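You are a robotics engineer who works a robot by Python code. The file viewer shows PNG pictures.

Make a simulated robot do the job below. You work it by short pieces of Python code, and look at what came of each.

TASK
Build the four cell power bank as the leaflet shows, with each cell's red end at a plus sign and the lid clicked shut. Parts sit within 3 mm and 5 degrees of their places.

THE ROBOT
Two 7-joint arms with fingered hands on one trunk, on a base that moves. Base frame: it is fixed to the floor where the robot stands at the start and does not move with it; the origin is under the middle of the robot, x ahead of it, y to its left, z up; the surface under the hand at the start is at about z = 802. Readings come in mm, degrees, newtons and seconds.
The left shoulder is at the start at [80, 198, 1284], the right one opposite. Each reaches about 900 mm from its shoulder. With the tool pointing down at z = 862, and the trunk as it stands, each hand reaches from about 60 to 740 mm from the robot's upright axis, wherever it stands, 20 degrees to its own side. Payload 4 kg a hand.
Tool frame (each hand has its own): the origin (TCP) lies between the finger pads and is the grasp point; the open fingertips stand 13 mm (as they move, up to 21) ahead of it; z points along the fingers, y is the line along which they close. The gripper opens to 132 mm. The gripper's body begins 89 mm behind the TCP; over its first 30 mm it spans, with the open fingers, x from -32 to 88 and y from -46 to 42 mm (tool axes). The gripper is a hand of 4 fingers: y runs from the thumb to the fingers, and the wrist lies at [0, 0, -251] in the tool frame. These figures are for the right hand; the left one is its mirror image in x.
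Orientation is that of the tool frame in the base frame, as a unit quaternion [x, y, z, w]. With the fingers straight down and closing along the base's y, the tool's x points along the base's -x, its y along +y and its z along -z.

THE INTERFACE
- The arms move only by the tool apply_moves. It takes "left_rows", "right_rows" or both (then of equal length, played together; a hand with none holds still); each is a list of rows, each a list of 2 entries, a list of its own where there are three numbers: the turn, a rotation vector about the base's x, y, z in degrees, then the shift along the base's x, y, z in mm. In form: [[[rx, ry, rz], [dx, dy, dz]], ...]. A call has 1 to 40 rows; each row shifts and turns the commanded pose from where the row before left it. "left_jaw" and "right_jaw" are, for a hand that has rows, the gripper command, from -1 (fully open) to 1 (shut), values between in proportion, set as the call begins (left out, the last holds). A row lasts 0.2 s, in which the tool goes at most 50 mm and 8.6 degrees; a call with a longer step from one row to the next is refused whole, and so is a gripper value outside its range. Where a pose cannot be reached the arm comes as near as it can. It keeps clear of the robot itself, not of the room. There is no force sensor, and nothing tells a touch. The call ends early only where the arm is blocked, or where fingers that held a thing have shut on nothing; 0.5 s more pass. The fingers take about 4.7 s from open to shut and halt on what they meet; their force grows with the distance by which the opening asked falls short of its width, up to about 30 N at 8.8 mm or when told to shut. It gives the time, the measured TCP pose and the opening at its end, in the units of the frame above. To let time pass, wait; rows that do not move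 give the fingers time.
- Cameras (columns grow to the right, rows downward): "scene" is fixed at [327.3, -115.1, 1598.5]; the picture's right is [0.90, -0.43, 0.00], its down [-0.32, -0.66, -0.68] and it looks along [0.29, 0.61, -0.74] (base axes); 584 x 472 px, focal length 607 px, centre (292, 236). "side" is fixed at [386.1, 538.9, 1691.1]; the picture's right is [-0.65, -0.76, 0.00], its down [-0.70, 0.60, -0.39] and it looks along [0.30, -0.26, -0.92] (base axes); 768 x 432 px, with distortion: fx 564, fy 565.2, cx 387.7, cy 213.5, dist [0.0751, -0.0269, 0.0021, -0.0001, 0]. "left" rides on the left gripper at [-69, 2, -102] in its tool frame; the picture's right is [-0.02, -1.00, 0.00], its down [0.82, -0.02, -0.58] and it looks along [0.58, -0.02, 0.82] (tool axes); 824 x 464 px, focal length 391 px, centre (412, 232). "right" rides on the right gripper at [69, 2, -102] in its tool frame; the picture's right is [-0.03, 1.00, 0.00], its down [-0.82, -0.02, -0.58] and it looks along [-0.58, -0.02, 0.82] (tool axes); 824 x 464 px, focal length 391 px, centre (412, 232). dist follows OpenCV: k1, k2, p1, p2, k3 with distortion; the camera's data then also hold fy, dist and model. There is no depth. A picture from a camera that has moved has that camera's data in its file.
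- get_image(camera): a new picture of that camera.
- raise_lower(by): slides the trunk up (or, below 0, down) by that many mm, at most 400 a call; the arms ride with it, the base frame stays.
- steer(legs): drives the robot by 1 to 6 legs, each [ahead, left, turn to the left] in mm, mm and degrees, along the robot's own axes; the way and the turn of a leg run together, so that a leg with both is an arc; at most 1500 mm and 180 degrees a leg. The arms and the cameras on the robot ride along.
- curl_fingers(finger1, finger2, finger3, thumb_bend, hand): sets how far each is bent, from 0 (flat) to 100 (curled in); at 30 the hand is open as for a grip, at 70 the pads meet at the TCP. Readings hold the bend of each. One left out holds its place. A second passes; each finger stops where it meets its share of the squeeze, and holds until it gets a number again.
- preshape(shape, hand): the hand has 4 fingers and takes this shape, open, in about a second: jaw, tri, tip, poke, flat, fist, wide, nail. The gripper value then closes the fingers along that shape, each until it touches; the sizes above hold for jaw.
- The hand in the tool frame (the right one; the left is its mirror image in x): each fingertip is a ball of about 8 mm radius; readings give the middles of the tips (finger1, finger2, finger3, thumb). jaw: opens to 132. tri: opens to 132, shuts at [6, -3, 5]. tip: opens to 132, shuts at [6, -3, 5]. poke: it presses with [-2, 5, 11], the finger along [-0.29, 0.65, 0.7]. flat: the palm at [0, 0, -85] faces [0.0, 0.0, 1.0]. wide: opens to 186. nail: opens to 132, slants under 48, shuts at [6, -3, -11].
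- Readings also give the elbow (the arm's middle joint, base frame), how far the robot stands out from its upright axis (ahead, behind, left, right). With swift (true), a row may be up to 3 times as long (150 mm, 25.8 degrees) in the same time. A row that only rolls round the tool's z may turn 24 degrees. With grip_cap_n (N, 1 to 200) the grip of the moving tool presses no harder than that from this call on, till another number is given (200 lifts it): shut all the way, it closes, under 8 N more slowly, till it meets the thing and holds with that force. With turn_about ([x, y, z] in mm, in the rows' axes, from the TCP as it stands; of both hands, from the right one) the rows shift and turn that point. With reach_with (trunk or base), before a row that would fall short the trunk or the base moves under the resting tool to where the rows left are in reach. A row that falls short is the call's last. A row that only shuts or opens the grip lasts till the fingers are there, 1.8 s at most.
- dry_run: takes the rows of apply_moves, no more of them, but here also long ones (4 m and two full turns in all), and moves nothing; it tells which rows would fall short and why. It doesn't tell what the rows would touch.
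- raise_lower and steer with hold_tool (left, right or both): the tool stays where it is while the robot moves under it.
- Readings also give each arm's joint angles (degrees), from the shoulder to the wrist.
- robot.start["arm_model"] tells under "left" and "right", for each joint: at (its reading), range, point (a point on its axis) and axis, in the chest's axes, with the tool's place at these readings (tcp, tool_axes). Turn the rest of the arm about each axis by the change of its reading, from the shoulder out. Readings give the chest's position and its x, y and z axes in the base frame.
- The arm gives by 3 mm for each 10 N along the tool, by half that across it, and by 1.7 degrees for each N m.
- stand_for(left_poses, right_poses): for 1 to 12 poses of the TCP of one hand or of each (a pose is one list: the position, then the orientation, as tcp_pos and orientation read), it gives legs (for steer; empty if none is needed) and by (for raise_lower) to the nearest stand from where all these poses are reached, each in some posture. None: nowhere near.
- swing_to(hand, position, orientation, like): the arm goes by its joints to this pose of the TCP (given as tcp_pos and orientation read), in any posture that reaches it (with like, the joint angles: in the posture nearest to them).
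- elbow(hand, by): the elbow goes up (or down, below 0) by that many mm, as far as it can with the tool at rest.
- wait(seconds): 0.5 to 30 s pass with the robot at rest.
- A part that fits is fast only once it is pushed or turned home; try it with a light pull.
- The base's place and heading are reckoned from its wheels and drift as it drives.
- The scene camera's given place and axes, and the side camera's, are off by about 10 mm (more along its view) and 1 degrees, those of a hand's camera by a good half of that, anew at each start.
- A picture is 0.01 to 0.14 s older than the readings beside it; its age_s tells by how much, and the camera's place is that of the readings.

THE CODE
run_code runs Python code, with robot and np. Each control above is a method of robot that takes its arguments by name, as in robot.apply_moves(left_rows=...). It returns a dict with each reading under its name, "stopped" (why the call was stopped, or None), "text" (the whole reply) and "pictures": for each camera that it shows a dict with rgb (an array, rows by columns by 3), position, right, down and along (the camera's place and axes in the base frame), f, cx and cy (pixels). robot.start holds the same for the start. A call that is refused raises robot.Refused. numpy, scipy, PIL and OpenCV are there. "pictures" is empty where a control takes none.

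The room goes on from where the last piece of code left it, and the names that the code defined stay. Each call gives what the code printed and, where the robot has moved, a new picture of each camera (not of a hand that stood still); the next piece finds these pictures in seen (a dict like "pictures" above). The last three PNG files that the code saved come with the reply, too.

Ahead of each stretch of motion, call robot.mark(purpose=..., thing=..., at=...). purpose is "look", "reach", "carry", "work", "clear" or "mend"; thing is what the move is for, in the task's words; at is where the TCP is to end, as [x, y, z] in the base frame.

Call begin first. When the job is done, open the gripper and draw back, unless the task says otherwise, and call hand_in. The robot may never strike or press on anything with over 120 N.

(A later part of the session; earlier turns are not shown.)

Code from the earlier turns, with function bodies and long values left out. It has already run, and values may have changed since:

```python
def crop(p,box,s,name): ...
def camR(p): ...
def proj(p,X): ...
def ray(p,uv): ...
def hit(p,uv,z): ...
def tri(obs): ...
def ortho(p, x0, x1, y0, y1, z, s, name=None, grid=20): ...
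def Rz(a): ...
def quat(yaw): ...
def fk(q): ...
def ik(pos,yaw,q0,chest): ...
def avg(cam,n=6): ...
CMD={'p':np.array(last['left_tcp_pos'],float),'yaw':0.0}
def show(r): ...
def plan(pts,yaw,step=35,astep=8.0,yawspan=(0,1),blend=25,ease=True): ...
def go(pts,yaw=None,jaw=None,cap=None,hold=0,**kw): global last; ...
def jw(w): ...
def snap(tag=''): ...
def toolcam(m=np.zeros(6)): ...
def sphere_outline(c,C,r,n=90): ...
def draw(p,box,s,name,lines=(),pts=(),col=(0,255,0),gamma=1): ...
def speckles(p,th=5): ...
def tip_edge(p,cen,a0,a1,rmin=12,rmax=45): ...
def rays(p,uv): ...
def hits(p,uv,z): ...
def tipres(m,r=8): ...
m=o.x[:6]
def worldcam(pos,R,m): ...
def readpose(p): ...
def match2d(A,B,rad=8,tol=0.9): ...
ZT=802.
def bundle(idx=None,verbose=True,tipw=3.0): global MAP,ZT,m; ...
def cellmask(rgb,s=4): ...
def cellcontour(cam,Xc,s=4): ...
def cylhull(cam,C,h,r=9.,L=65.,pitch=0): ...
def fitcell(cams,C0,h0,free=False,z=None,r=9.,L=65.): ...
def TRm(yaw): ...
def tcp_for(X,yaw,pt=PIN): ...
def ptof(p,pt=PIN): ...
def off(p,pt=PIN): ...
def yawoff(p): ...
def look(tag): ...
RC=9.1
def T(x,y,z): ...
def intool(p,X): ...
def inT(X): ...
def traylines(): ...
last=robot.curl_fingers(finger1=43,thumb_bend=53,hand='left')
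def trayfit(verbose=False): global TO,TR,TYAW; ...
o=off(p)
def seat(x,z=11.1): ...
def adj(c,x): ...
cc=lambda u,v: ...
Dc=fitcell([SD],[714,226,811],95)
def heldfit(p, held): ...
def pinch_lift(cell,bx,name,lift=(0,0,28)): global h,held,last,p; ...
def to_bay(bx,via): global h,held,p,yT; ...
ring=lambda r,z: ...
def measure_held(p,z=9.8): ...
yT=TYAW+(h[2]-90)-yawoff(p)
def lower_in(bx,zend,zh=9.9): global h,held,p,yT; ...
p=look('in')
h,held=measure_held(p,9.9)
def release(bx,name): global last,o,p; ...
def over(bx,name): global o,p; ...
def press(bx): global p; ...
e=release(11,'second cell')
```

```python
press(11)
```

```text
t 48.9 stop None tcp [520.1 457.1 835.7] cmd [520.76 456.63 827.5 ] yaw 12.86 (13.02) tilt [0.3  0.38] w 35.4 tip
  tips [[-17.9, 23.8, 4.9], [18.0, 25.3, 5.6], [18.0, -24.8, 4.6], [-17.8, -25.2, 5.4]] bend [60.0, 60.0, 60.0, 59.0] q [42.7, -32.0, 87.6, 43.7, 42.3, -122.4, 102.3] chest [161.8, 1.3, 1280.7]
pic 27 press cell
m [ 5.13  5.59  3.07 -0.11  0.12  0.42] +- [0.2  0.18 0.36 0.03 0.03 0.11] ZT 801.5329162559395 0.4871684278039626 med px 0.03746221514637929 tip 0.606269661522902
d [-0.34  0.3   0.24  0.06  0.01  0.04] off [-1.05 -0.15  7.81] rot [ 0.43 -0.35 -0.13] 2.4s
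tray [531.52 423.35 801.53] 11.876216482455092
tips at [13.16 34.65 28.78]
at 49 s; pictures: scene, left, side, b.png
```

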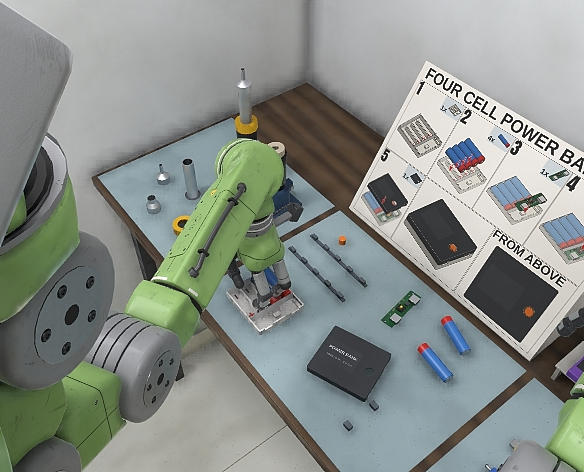

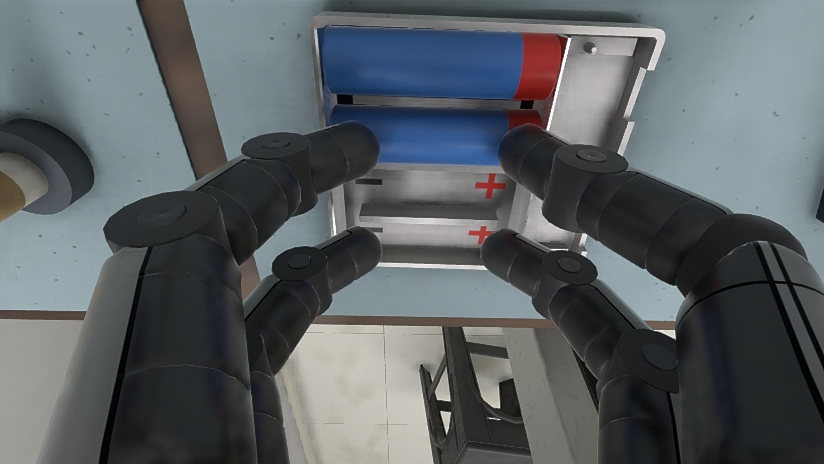

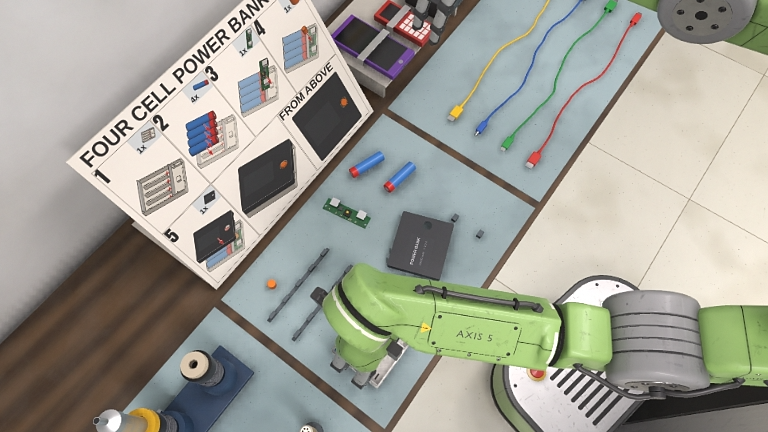

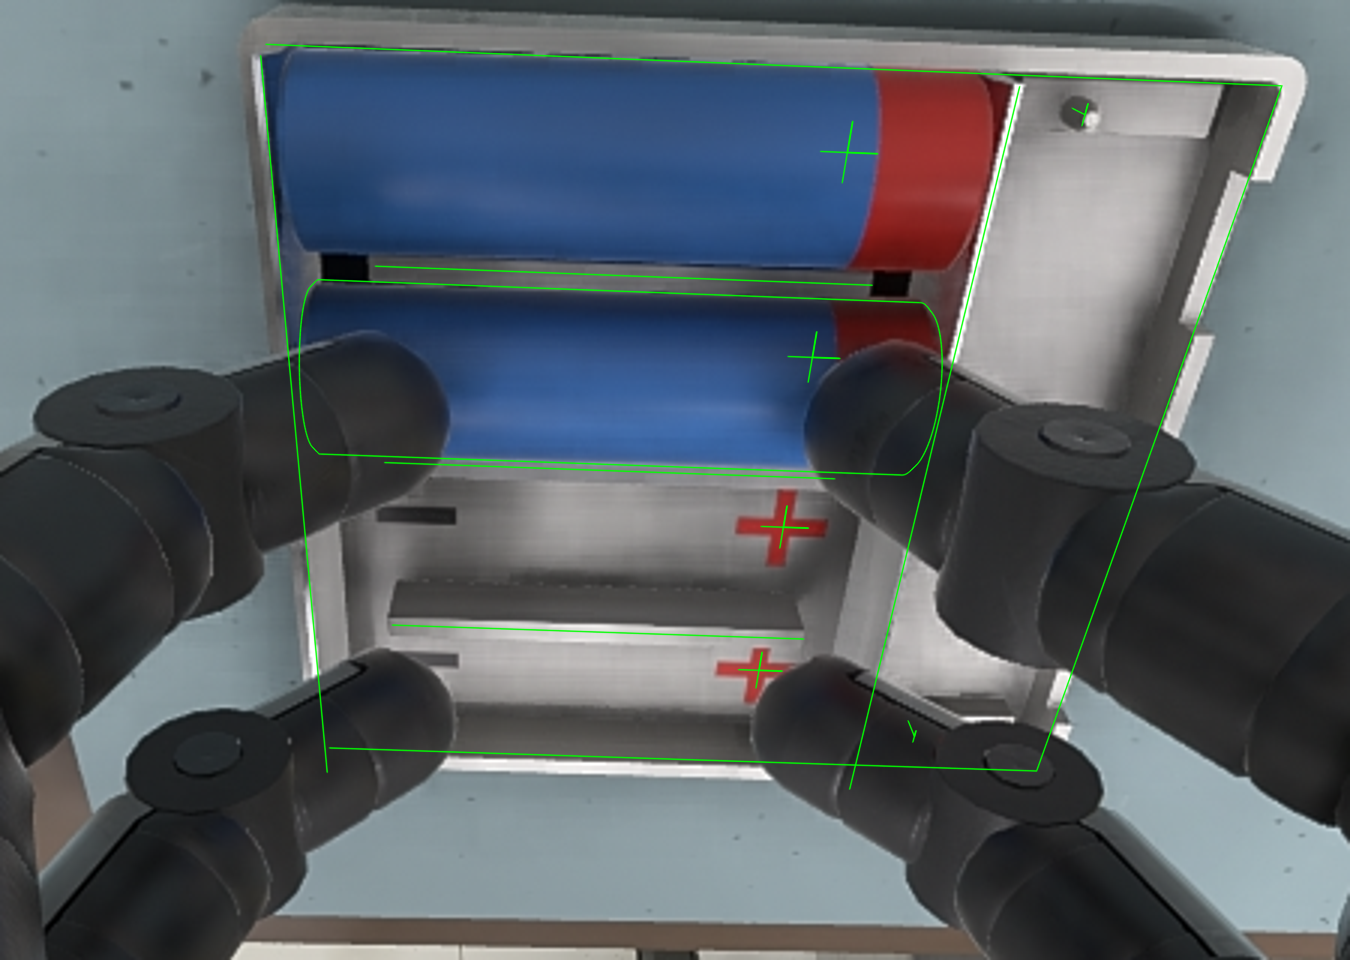

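```python
def fit2(p,C):
    r=fitcell([p['cam']],np.r_[C[0][:2],ZT+RC],C[1],z=ZT+RC,r=8.8,L=64.8)
    assert np.linalg.norm(r[0][:2]-C[0][:2])<9 and abs(r[1]-C[1])<5,'cell fit is off'
    return r
def to_cell(C,name,prev,via):
    global p
    robot.mark(purpose="clear",thing=prev,at=[float(v) for v in CMD['p']+[-2,-1,26]])
    go(CMD['p']+[0,0,24],step=14)
    y=C[1]-270;g=np.r_[C[0][:2],ZT+RC+4.8]
    robot.mark(purpose="reach",thing=name,at=[float(v) for v in tcp_for(g,y)])
    go([via,tcp_for(g+[0,0,24],y)-[-2.5,-1,2.4]],yaw=y,jaw=jw(77),blend=90,step=25)
    p=look('pre '+name);C=fit2(p,C);print(ptof(p));return C
Dc=to_cell(Dc,'third cell','second cell',[640,330,875])
```

```text
t 49.9 stop None tcp [518.2 456.2 853.4] cmd [520.76 456.63 851.5 ] yaw 12.86 (13.02) tilt [-0.24  0.09] w 31.6 tip
  tips [[-18.6, 26.7, 5.8], [18.0, 25.3, 5.6], [18.0, -24.8, 4.6], [-18.5, -24.2, 6.1]] bend [59.0, 60.0, 60.0, 61.0] q [42.9, -33.2, 91.5, 42.9, 44.5, -126.2, 104.5] chest [164.1, 1.4, 1280.7]
t 55.2 stop None tcp [733.4 226.5 843.7] cmd [735.9  228.26 842.03] yaw -174.84 (-174.95) tilt [-0.34 -0.13] w 76.3 tip
  tips [[-18.6, 46.0, 5.7], [18.1, 46.7, 5.7], [17.7, -47.1, 4.8], [-17.6, -46.3, 4.5]] bend [47.0, 47.0, 47.0, 47.0] q [3.2, 7.7, 53.2, 41.9, 46.8, -129.5, -41.6] chest [165.8, 2.2, 1279.7]
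pic 28 pre third cell
m [ 5.13  5.59  3.07 -0.11  0.12  0.42] +- [0.2  0.18 0.36 0.03 0.03 0.11] ZT 801.5329258486032 0.4871681865581371 med px 0.03745486716364377 tip 0.6062722101867375
d [0. 0. 0. 0. 0. 0.] off [-2.87 -0.82  1.41] rot [-0.17  0.36  0.09] 1.0s
cell [714.98 226.41  95.11] med res 0.11
[715.1  225.86 838.44]
at 55 s; pictures: scene, left, side
```

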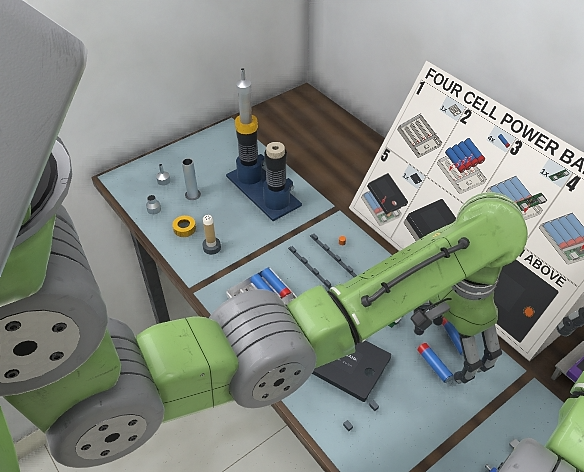

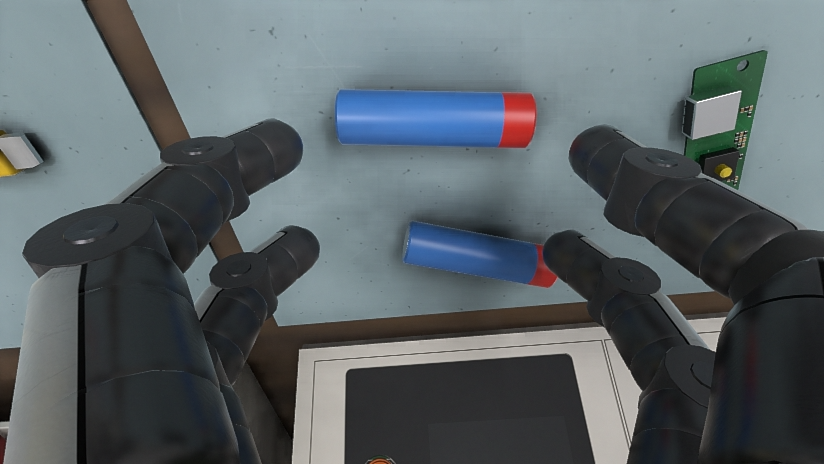

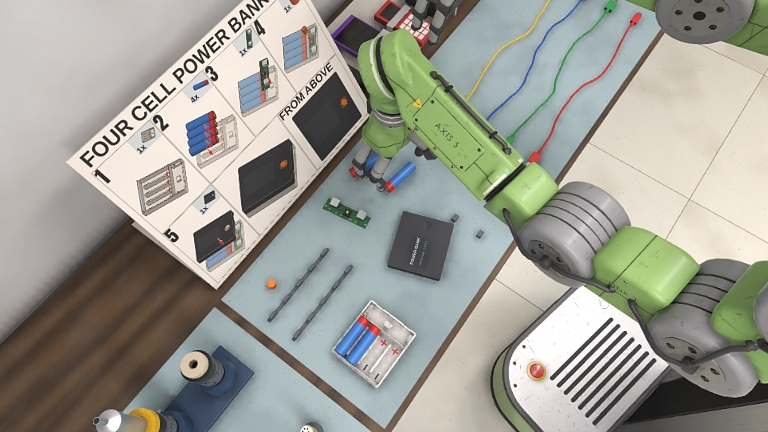

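```python
def pick(C,bx,name):
    global p,last,h,held
    y=C[1]-270-yawoff(p);g=np.r_[C[0][:2],ZT+RC+4.8]
    go(tcp_for(g,y)-off(p),yaw=y,step=9)
    p=look('at '+name);C=fit2(p,C);e=intool(p,C[0]);print('in tool',e)
    assert abs(e[0]+18)<1.8 and abs(e[1])<3 and 8<e[2]<11.2
    last=robot.curl_fingers(finger1=56,thumb_bend=52,hand='left');show(last)
    p=look('grip '+name);h,held=measure_held(p,e[2])
    assert last['left_width']<63.5
    robot.mark(purpose="carry",thing=name,at=[float(v) for v in tcp_for(T(bx,34.2,19),TYAW,held)])
    go(CMD['p']+[-3,0,28],step=12)
    p=look('lift '+name);h,held=measure_held(p,e[2]);return e[2]
zh=pick(Dc,-11,'third cell')
```

```text
t 56.3 stop None tcp [734.7 228.5 822.9] cmd [735.78 228.81 819.02] yaw -174.61 (-174.99) tilt [-0.33 -0.25] w 76.3 tip
  tips [[-18.6, 46.0, 5.7], [18.1, 46.7, 5.7], [17.7, -47.1, 4.8], [-17.6, -46.3, 4.5]] bend [47.0, 47.0, 47.0, 47.0] q [3.4, 8.8, 49.3, 42.1, 44.0, -124.9, -44.3] chest [165.6, 2.4, 1279.7]
pic 29 at third cell
m [ 5.13  5.59  3.07 -0.11  0.12  0.42] +- [0.2  0.18 0.36 0.03 0.03 0.11] ZT 801.557682161572 0.48693452512229 med px 0.036961684012545376 tip 0.6057189682312141
d [-0.05  0.19 -0.96  0.01 -0.02  0.  ] off [-1.42 -0.32  2.75] rot [-0.23  0.35  0.4 ] 2.4s
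cell [715.28 226.32  95.11] med res 0.42
in tool [-19.16   0.46  11.12]
t 57.4 stop None tcp [734.9 229.5 822. ] cmd [735.78 228.81 819.02] yaw -174.61 (-174.99) tilt [-0.34 -0.13] w 61.9 fingers
  tips [[-17.4, 38.7, 6.1], [18.1, 46.7, 5.7], [17.7, -47.1, 4.8], [-18.2, -37.3, 6.0]] bend [51.0, 47.0, 47.0, 52.0] q [3.3, 8.7, 49.4, 42.1, 43.9, -125.0, -44.3] chest [165.4, 2.4, 1279.7]
pic 30 grip third cell
m [ 5.13  5.59  3.07 -0.11  0.12  0.42] +- [0.2  0.18 0.36 0.03 0.03 0.11] ZT 801.5593990903576 0.4868384540190832 med px 0.03706573857892259 tip 0.6056837010375805
d [-0.16 -0.15 -0.14 -0.   -0.03 -0.01] off [-1.51 -0.02  3.32] rot [-0.14  0.32  0.38] 1.8s
in hand x,y,h,z [-19.38   0.6   90.32  10.69] 708 0.15
t 58.5 stop None tcp [730.2 229.4 849.6] cmd [732.78 228.81 847.02] yaw -174.61 (-174.99) tilt [-0.22 -0.24] w 61.8 fingers
  tips [[-17.8, 39.5, 6.0], [18.1, 46.7, 5.7], [17.7, -47.1, 4.8], [-18.4, -37.0, 5.4]] bend [51.0, 47.0, 47.0, 52.0] q [3.4, 6.4, 55.2, 42.1, 47.5, -130.5, -40.7] chest [165.5, 2.3, 1279.7]
pic 31 lift third cell
m [ 5.13  5.58  3.07 -0.11  0.12  0.43] +- [0.2  0.18 0.36 0.03 0.03 0.11] ZT 801.5756998870123 0.4865641276131579 med px 0.037094190348965245 tip 0.6053263173294341
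d [-0.01 -0.26  0.65  0.01 -0.02  0.04] off [-2.86 -0.62  2.59] rot [-0.2   0.22  0.4 ] 3.3s
in hand x,y,h,z [-19.48   1.13  90.68  10.34] 712 0.18
at 59 s; pictures: scene, left, side
```

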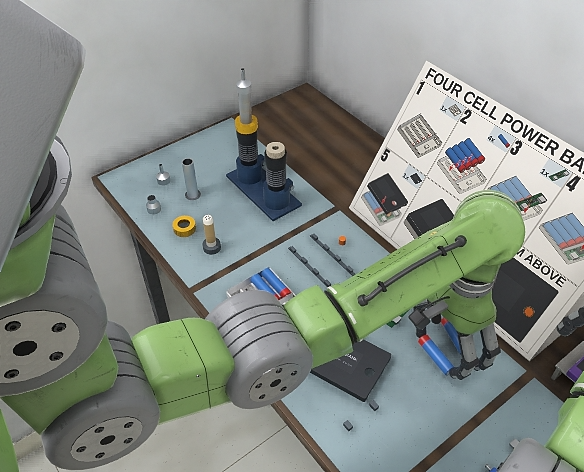

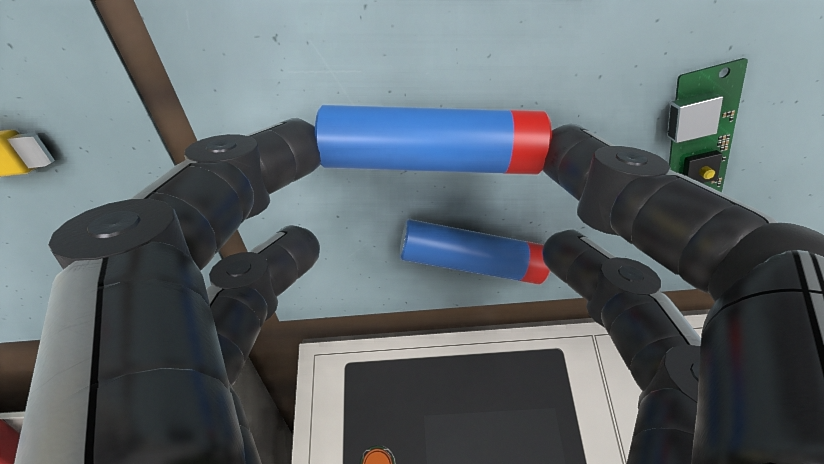

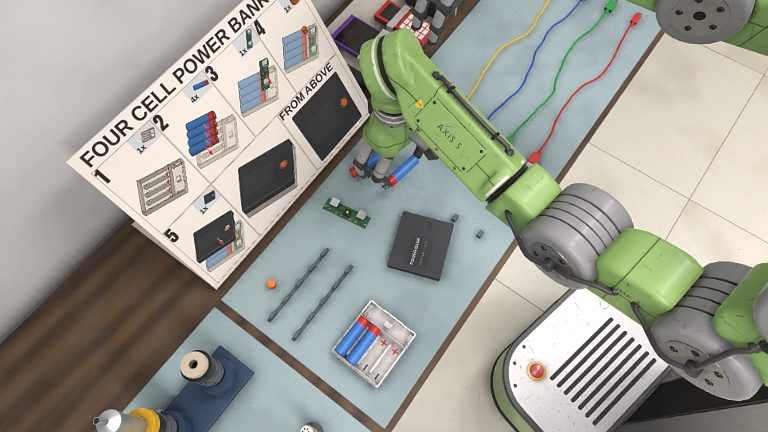

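```python
def to_bay(bx,via,zh):
    global p,held,h,yT
    trayfit();yT=TYAW+(h[2]-90)-0.2
    pts=[via,tcp_for(T(bx,34.15,32),yT,held)-[-2.6,-1.0,2.6]]
    txt=robot.dry_run(left_rows=plan(pts,yT,blend=90,step=25))['text'];print(txt)
    assert 'short' not in txt or 'no row' in txt.lower() or 'none' in txt.lower()
    go(pts,yaw=yT,blend=90,step=25)
    p=look('over bay');trayfit();h,held=measure_held(p,zh)
    print('cell in tray frame',inT(ptof(p,held)),'dyaw',CMD['yaw']+yawoff(p)-(h[2]-90)-TYAW)
    draw(p,(230,0,680,300),3.2,'a.png',[proj(p['cam'],l) for l in traylines()]+[cylhull(toolcam(m),held,h[2],9.1)[0]]);
zh=10.6
to_bay(-11,[610,360,868],zh)
```

```text
tray [531.54 423.35 801.58] 11.873873366094296
every row is in reach
left fingertips at the last pose, as now bent (base frame): [[504.0, 493.0, 837.0], [468.0, 491.0, 837.0], [488.0, 402.0, 838.0], [521.0, 418.0, 838.0]]
t 63.7 stop None tcp [495.3 450.8 844.5] cmd [497.54 450.8  841.32] yaw 12.52 (12.36) tilt [-0.22 -0.14] w 61.8 fingers
  tips [[-17.8, 39.5, 6.0], [18.1, 46.7, 5.7], [17.7, -47.1, 4.8], [-18.4, -37.0, 5.4]] bend [51.0, 47.0, 47.0, 52.0] q [44.6, -40.5, 96.4, 42.9, 42.5, -122.8, 100.2] chest [164.4, 1.9, 1277.7]
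pic 32 over bay
m [ 5.13  5.58  3.07 -0.11  0.12  0.43] +- [0.2  0.18 0.36 0.02 0.03 0.11] ZT 801.5977620964919 0.4848820936303091 med px 0.03707443585605025 tip 0.6051482424687603
d [ 0.07 -0.1  -0.55  0.04 -0.    0.  ] off [-2.35 -0.44  1.91] rot [-0.17  0.21  0.14] 2.1s
tray [531.53 423.36 801.6 ] 11.87152350270541
in hand x,y,h,z [-19.01   1.14  91.06  11.08] 670 0.19
cell in tray frame [-11.14  34.63  30.55] dyaw -0.4369550603146166
at 64 s; pictures: scene, left, side, a.png
```

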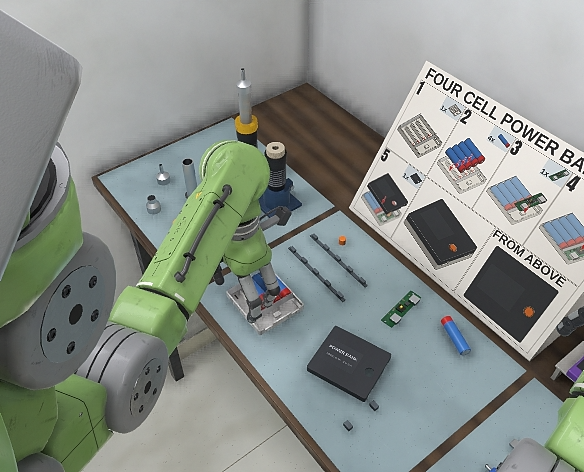

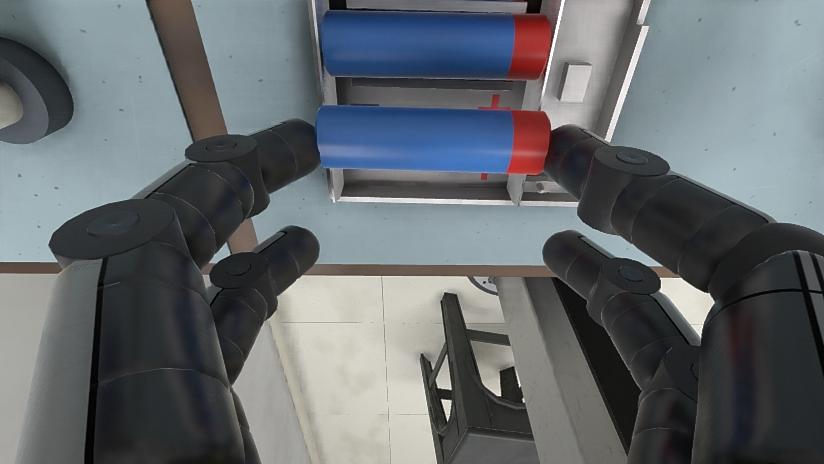

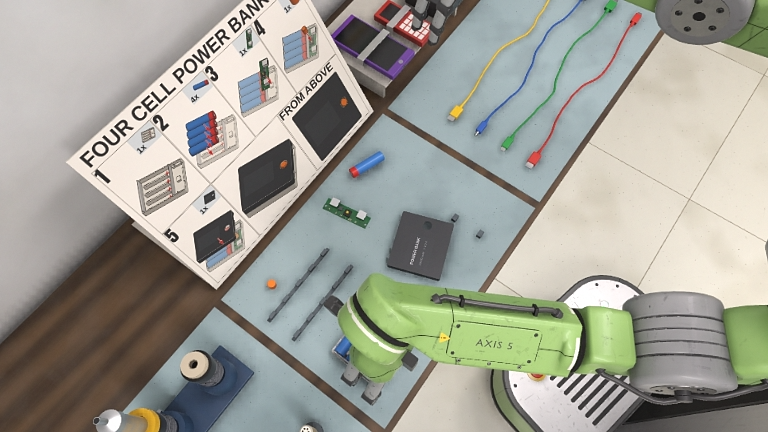

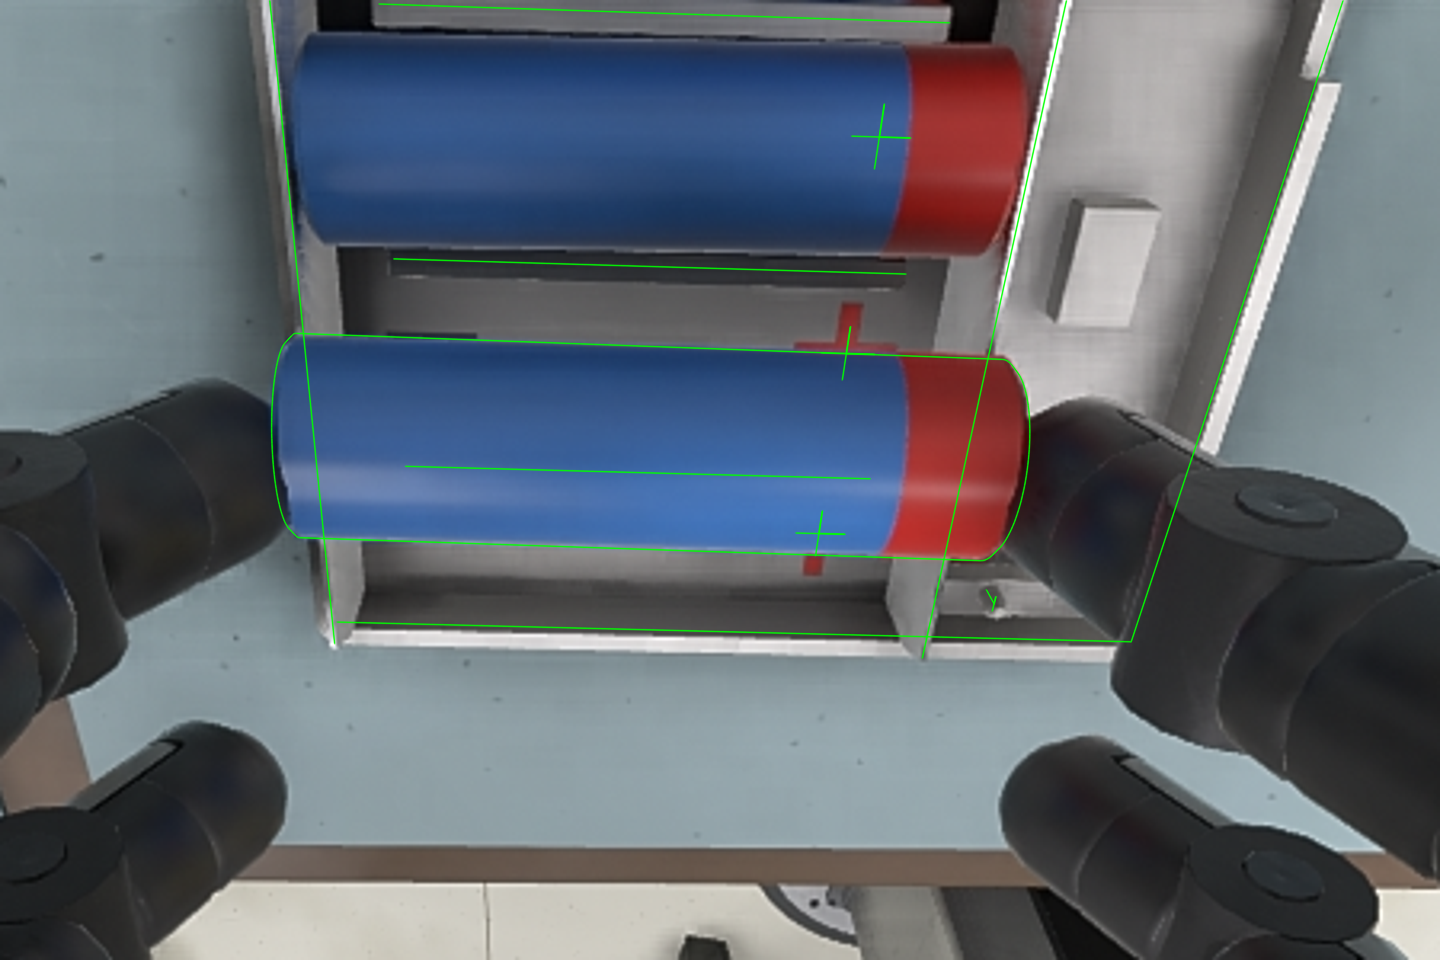

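```python
def lower(bx,zend,zh):
    global p,h,held,yT
    yT=CMD['yaw']+0.6*(TYAW+(h[2]-90)-yawoff(p)-CMD['yaw'])
    tg=tcp_for(T(bx,34.15,zend),yT,held)-off(p,held);assert np.linalg.norm((tg-CMD['p'])[:2])<2.5
    go(tg,yaw=yT,step=4.5)
    p=look('in');trayfit();h,held=measure_held(p,zh);e=inT(ptof(p,held));print('cell in tray frame',e)
    draw(p,(230,0,680,300),3,'c.png',[proj(p['cam'],l) for l in traylines()]);return e
e=lower(-11,18.8,zh)
if abs(e[0]+11)<1.6 and abs(e[1]-34.15)<1 and e[2]<20.8:
    e=release(-11,'third cell')
```

```text
t 64.9 stop None tcp [494.8 450.5 830.7] cmd [497.8  450.27 829.57] yaw 12.97 (12.62) tilt [-0.21 -0.14] w 61.8 fingers
  tips [[-17.8, 39.5, 6.0], [18.1, 46.7, 5.7], [17.7, -47.1, 4.8], [-18.4, -37.0, 5.4]] bend [51.0, 47.0, 47.0, 52.0] q [44.4, -40.0, 94.4, 43.8, 42.0, -121.9, 100.3] chest [164.1, 2.8, 1273.4]
pic 33 in
m [ 5.13  5.57  3.07 -0.11  0.12  0.44] +- [0.2  0.18 0.36 0.02 0.03 0.11] ZT 801.5769535133968 0.4827776623579452 med px 0.037108205015605425 tip 0.6046645989090885
d [-0.09 -0.48  0.39 -0.02  0.04 -0.04] off [-2.32 -0.95  1.54] rot [-0.17  0.3   0.26] 3.0s
tray [531.53 423.38 801.58] 11.863303855091385
in hand x,y,h,z [-18.75   1.13  90.99  11.5 ] 642 0.22
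cell in tray frame [-11.36  33.61  18.03]
t 65.8 stop None tcp [494.9 450.5 830.8] cmd [497.8  450.27 829.57] yaw 12.97 (12.62) tilt [-0.21 -0.14] w 75.9 fingers
  tips [[-18.1, 45.7, 5.3], [18.1, 46.7, 5.7], [17.7, -47.1, 4.8], [-17.9, -45.0, 5.2]] bend [47.0, 47.0, 47.0, 47.0] q [44.4, -40.0, 94.4, 43.8, 42.0, -121.9, 100.3] chest [164.1, 2.8, 1273.4]
pic 34 released
m [ 5.13  5.56  3.08 -0.11  0.12  0.45] +- [0.2  0.18 0.36 0.02 0.03 0.11] ZT 801.5629297422314 0.4808495998591844 med px 0.03691097260802671 tip 0.6041465142234487
d [-0.1  -0.5   0.28 -0.01  0.02 -0.04] off [-2.27 -0.97  1.59] rot [-0.16  0.27  0.25] 2.8s
tray [531.53 423.41 801.56] 11.854942084495109
in hand x,y,h,z [-18.83   1.18  91.09  11.33] 667 0.23
rests at [-11.24  33.61  18.26]
at 66 s; pictures: scene, left, side, c.png, a.png
```

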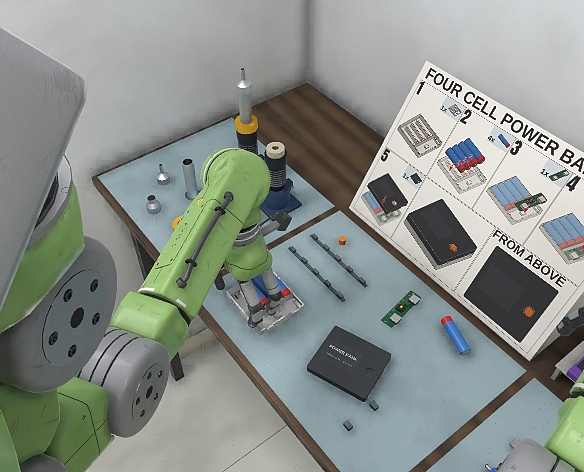

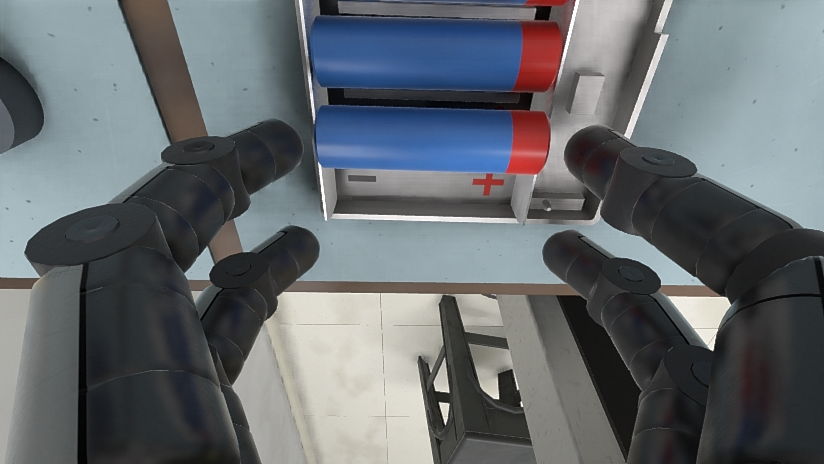

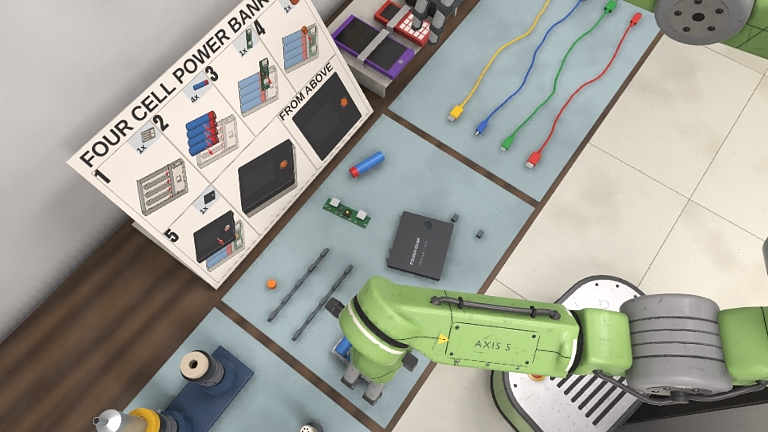

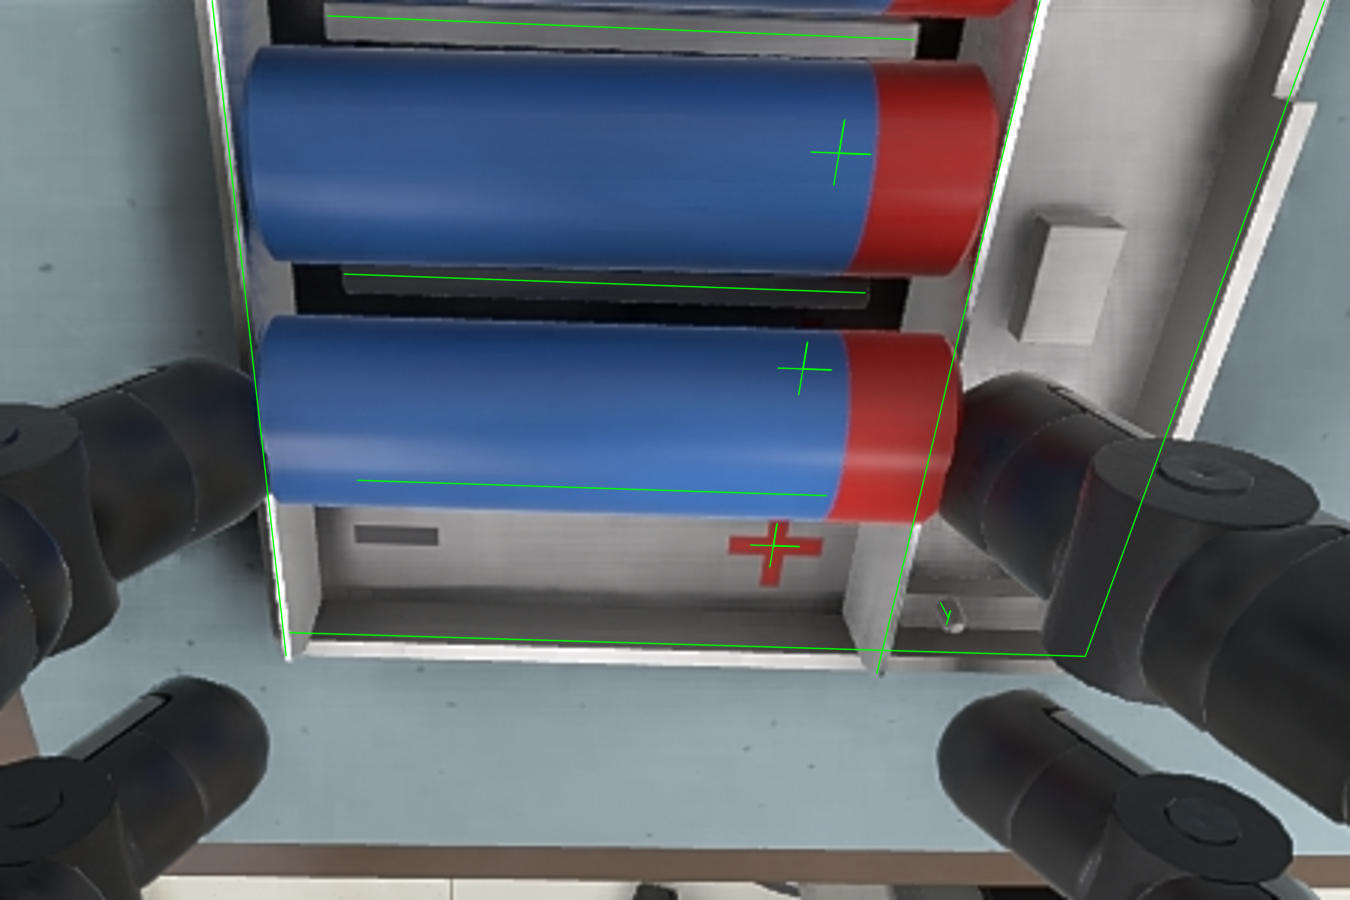

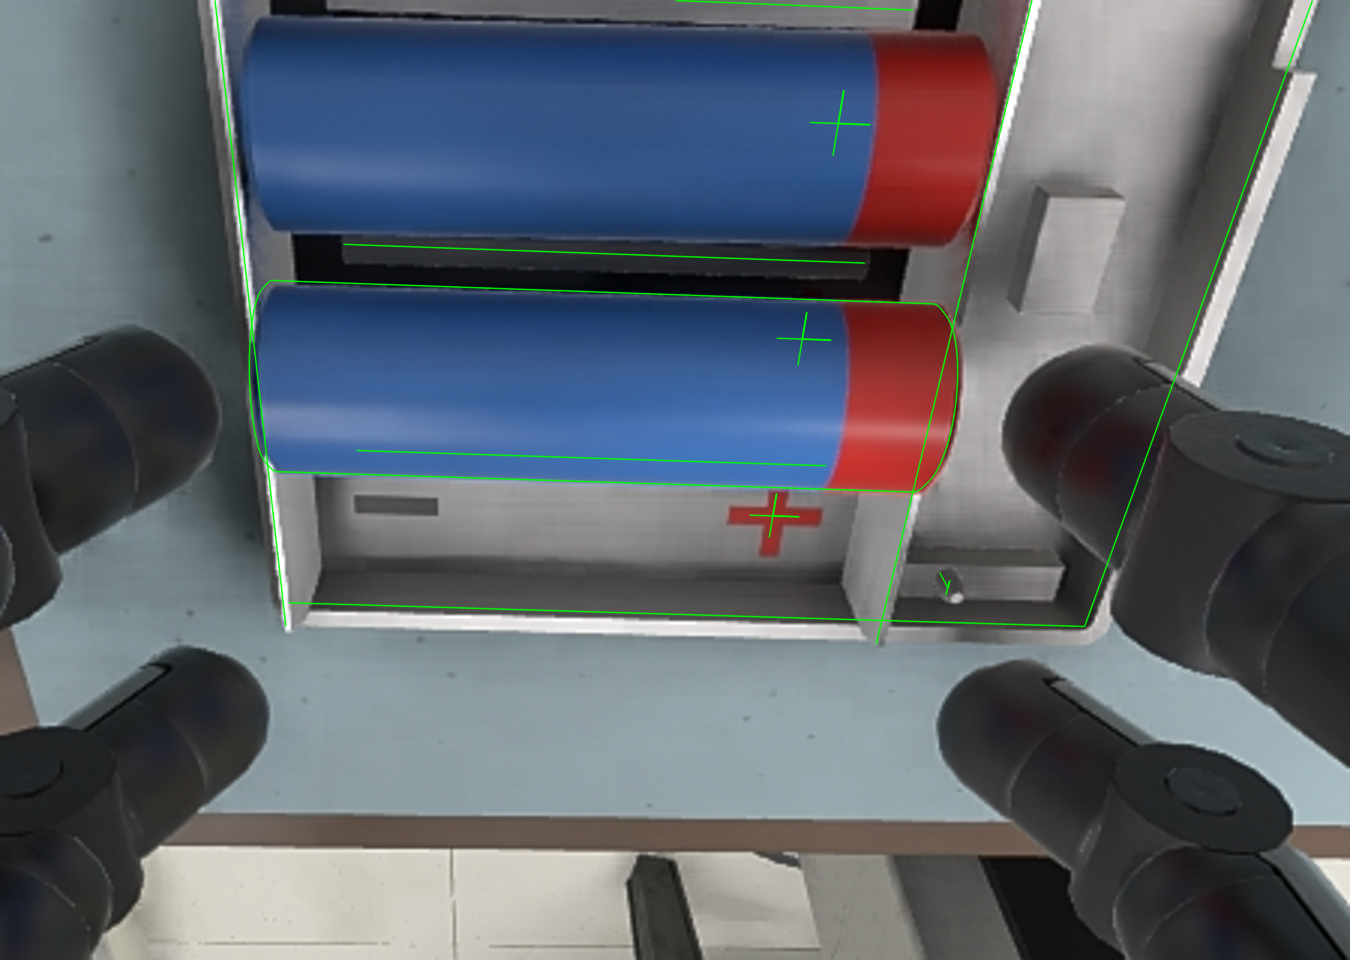

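```python
def grip(w,cap=None,n=1):
    global last
    a=dict(left_rows=[[[0,0,0],[0,0,0]]]*n,left_jaw=float(jw(w)))
    if cap:a['grip_cap_n']=cap
    last=robot.apply_moves(**a);show(last)
def over(bx,name):
    global p,o
    robot.mark(purpose="work",thing=name,at=[float(v) for v in tcp_for(T(bx,34.15,29),CMD['yaw'])])
    go(CMD['p']+[0,0,12],step=10)
    go(tcp_for(T(bx,34.15,39.5),CMD['yaw'])-o,jaw=jw(34),step=2.0,hold=3)
    p=look('over cell');trayfit();e=inT(ptof(p));print(e);o=off(p)
    assert abs(e[0]-bx)<2.5 and abs(e[1]-34.15)<3 and last['left_width']<38
over(-11,'third cell');press(-11)
```

```text
t 66.7 stop stopped in row 2 (left hand): the arm was blocked (arm near the robot's body); the commanded pose is now the measured one tcp [496.8 449.6 837.1] cmd [497.8  450.27 841.57] yaw 12.97 (12.62) tilt [-0.21 -0.14] w 75.2 fingers
  tips [[-18.1, 45.7, 5.3], [18.1, 46.7, 5.7], [17.7, -47.1, 4.8], [-17.6, -44.0, 4.5]] bend [47.0, 47.0, 47.0, 48.0] q [44.4, -40.1, 95.4, 43.5, 42.5, -122.8, 100.8] chest [164.2, 2.9, 1273.4]
t: 66.7
left_tcp_pos: [496.8, 449.6, 837.1]
left_orientation: [-0.113, 0.994, -0.001, -0.002]
left_width: 75.2
left_shape: fingers
left_bend: [47.0, 47.0, 47.0, 48.0]
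left_fingertips: [[-18.1, 45.7, 5.3], [18.1, 46.7, 5.7], [17.7, -47.1, 4.8], [-17.6, -44.0, 4.5]]
left_joint angles: [44.4, -40.1, 95.4, 43.5, 42.5, -122.8, 100.8]
left_elbow: [278.4, 232.8, 1075.2]
right_tcp_pos: [796.7, 37.4, 1023.3]
right_orientation: [-0.002, 1.0, 0.0, -0.001]
right_width: 132.2
right_shape: jaw
right_bend: [30.0, 30.0, 30.0, 30.0]
right_fingertips: [[17.8, 74.0, 5.5], [-17.8, 73.6, 5.0], [-18.6, -74.2, 4.9], [18.2, -74.1, 4.3]]
right_joint angles: [-22.7, 54.1, 25.1, 36.2, 114.0, 154.9, 46.7]
right_elbow: [525.0, -77.5, 1179.5]
left joints allow a turn about the tool's z of: [300.0, -70.0]
trunk travel left (down, up): [-682.0, 158.0]
robot x, y, heading: [158.7, 3.3, 0.3]
stands out: [696.0, 275.0, 525.0, 285.0]
chest position: [164.2, 2.9, 1273.4]
chest axes: [[1.0, 0.0027, -0.0025], [-0.0027, 1.0, -0.0013], [0.0025, 0.0013, 1.0]]
stopped in row 2 (left hand): the arm was blocked (arm near the robot's body); the commanded pose is now the measured one
Traceback (most recent call last):
  File "code40", line 14, in <module>
    over(-11,'third cell');press(-11)
    ~~~~^^^^^^^^^^^^^^^^^^
  File "code40", line 10, in over
    go(CMD['p']+[0,0,12],step=10)
    ~~^^^^^^^^^^^^^^^^^^^^^^^^^^^
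  File "code6", line 37, in go
    if last['stopped']: print(last['text']); raise RuntimeError('stopped')
                                             ^^^^^^^^^^^^^^^^^^^^^^^^^^^^^
RuntimeError: stopped
at 67 s; pictures: scene, left, side
```

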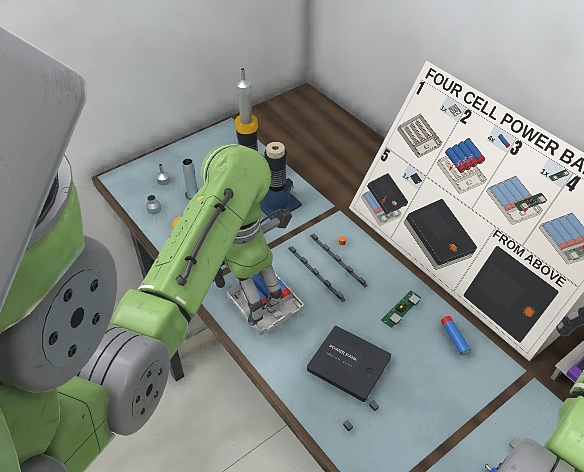

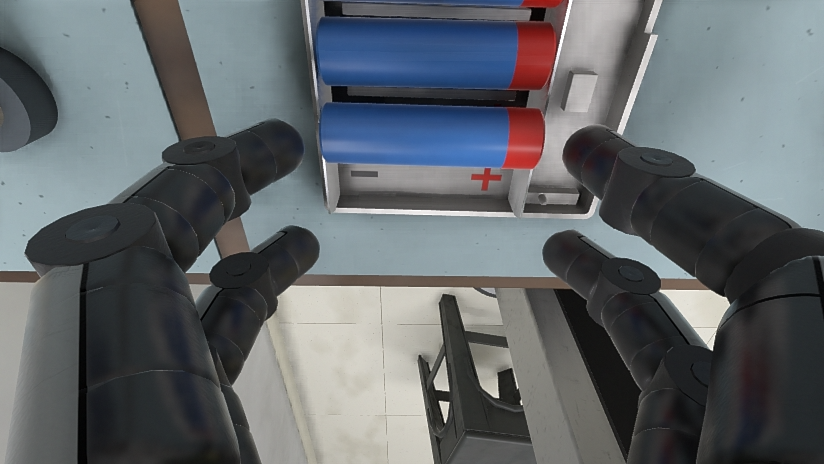

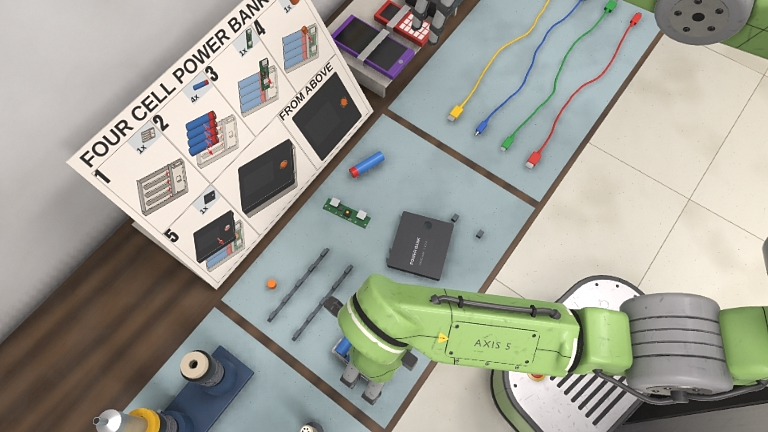

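```python
robot.mark(purpose="mend",thing="third cell",at=last['left_tcp_pos'])
last=robot.elbow(hand='left',by=-30);show(last);print(last['left_elbow'],last['text'].splitlines()[-1])
CMD['p']=np.array(last['left_tcp_pos'],float);CMD['yaw']=12.9
p=look('after elbow');trayfit();o=off(p);print(inT(ptof(p)))
print(robot.dry_run(left_rows=[[[0,0,0],[0,0,10]],[[0,0,0],[0,0,15]]])['text'])
```

```text
t 67.3 stop None tcp [495.6 449.4 837.4] cmd [497.8  450.27 841.57] yaw 12.97 (12.62) tilt [-0.21 -0.14] w 75.2 fingers
  tips [[-18.1, 45.7, 5.3], [18.1, 46.7, 5.7], [17.7, -47.1, 4.8], [-17.6, -44.0, 4.5]] bend [47.0, 47.0, 47.0, 48.0] q [44.4, -40.2, 95.2, 44.6, 43.2, -123.9, 101.5] chest [164.3, 2.1, 1270.3]
[276.6, 234.3, 1073.5] chest axes: [[1.0, 0.0027, -0.0025], [-0.0027, 1.0, -0.0013], [0.0025, 0.0013, 1.0]]
pic 35 after elbow
m [ 5.14  5.56  3.08 -0.11  0.12  0.44] +- [0.2  0.18 0.36 0.02 0.03 0.1 ] ZT 801.5596408480145 0.4793008498069353 med px 0.03665036928895661 tip 0.6044158444217309
d [-0.48  0.39  0.42  0.03  0.04 -0.04] off [ 0.   -0.12 -0.66] rot [-0.14  0.26 -0.01] 2.8s
tray [531.56 423.4  801.56] 11.85991360256313
[-11.97  32.5   30.18]
every row is in reach
left fingertips at the last pose, as now bent (base frame): [[503.0, 499.0, 856.0], [468.0, 491.0, 855.0], [488.0, 401.0, 856.0], [523.0, 411.0, 856.0]]
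at 67 s; pictures: scene, side
```

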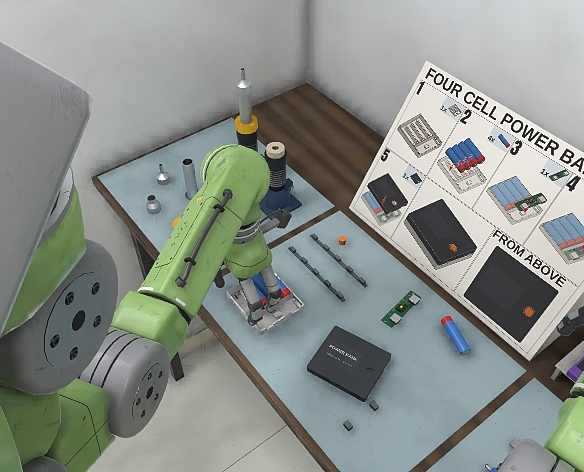

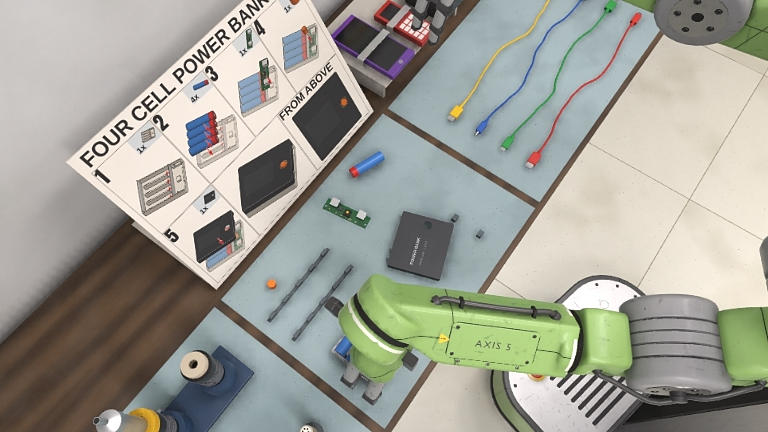

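```python
robot.mark(purpose="work",thing="third cell",at=[float(v) for v in tcp_for(T(-11,34.15,29),CMD['yaw'])])
last=robot.raise_lower(by=10);CMD['p']=CMD['p']+[0,0,10];show(last)
p=look('trunk up');trayfit();e=inT(ptof(p));print(e)
assert e[2]>37.5 and not last['stopped']
grip(34)
p=look('over cell3');trayfit();e=inT(ptof(p));print(e);o=off(p)
assert abs(e[0]+11)<2.5 and abs(e[1]-34.15)<3.5 and last['left_width']<38
press(-11)
```

```text
t 68.2 stop None tcp [495.7 450.7 847.2] cmd [495.6 449.4 847.4] yaw 12.97 (12.90) tilt [-0.21 -0.14] w 75.2 fingers
  tips [[-18.1, 45.7, 5.3], [18.1, 46.7, 5.7], [17.7, -47.1, 4.8], [-17.6, -44.0, 4.5]] bend [47.0, 47.0, 47.0, 48.0] q [44.5, -40.1, 95.0, 44.6, 43.2, -123.9, 101.4] chest [164.5, 1.8, 1280.2]
pic 36 trunk up
m [ 5.13  5.55  3.08 -0.11  0.12  0.46] +- [0.2  0.18 0.36 0.02 0.03 0.1 ] ZT 801.5502200091569 0.4782844000473248 med px 0.03655958844635317 tip 0.6037556265585161
d [ 0.16 -0.93  0.01 -0.02  0.   -0.02] off [-0.38  0.21 -0.87] rot [-0.15  0.24 -0.02] 3.0s
tray [531.54 423.44 801.55] 11.846818547199987
[-12.28  32.85  39.98]
t 69.7 stop None tcp [495.9 450.6 847.1] cmd [495.6 449.4 847.4] yaw 12.97 (12.90) tilt [-0.21 -0.14] w 35.0 tip
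  tips [[-17.9, 25.6, 5.5], [17.8, 24.8, 5.7], [18.3, -24.9, 5.4], [-18.0, -24.6, 5.1]] bend [60.0, 60.0, 60.0, 59.0] q [44.5, -40.1, 95.1, 44.6, 43.1, -123.9, 101.4] chest [164.6, 1.9, 1280.2]
pic 37 over cell3
m [ 5.13  5.54  3.08 -0.11  0.12  0.47] +- [0.2  0.18 0.36 0.02 0.03 0.1 ] ZT 801.5394457311422 0.4773536998392797 med px 0.03678737734183423 tip 0.6032597703207513
d [ 0.24 -0.86  0.04 -0.02  0.01 -0.02] off [-0.1   0.14 -0.94] rot [-0.14  0.25 -0.03] 3.5s
tray [531.52 423.47 801.54] 11.835601786086984
[-12.02  32.68  39.92]
t 71.6 stop None tcp [497.7 451.  832.1] cmd [496.3  451.04 829.98] yaw 12.74 (12.90) tilt [ 0.15 -0.33] w 27.8 tip
  tips [[-18.0, 12.4, 1.9], [17.5, 11.9, 0.6], [17.7, -11.1, 2.5], [-17.5, -17.4, 2.0]] bend [69.0, 69.0, 69.0, 61.0] q [44.7, -38.3, 91.4, 46.0, 43.0, -122.9, 100.5] chest [163.5, 0.5, 1276.2]
pic 38 press cell
m [ 5.14  5.54  3.08 -0.11  0.12  0.47] +- [0.19 0.17 0.36 0.02 0.03 0.1 ] ZT 801.522677274225 0.47594083410681 med px 0.0366842481825158 tip 0.6035398761010473
d [-0.18  0.25  0.59  0.07  0.    0.  ] off [ 1.32 -0.77  2.95] rot [-0.23 -0.17 -0.18] 2.7s
tray [531.53 423.46 801.52] 11.837893469061894
tips at [-9.8  32.98 26.4 ]
at 72 s; pictures: scene, right, left, side, b.png
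```

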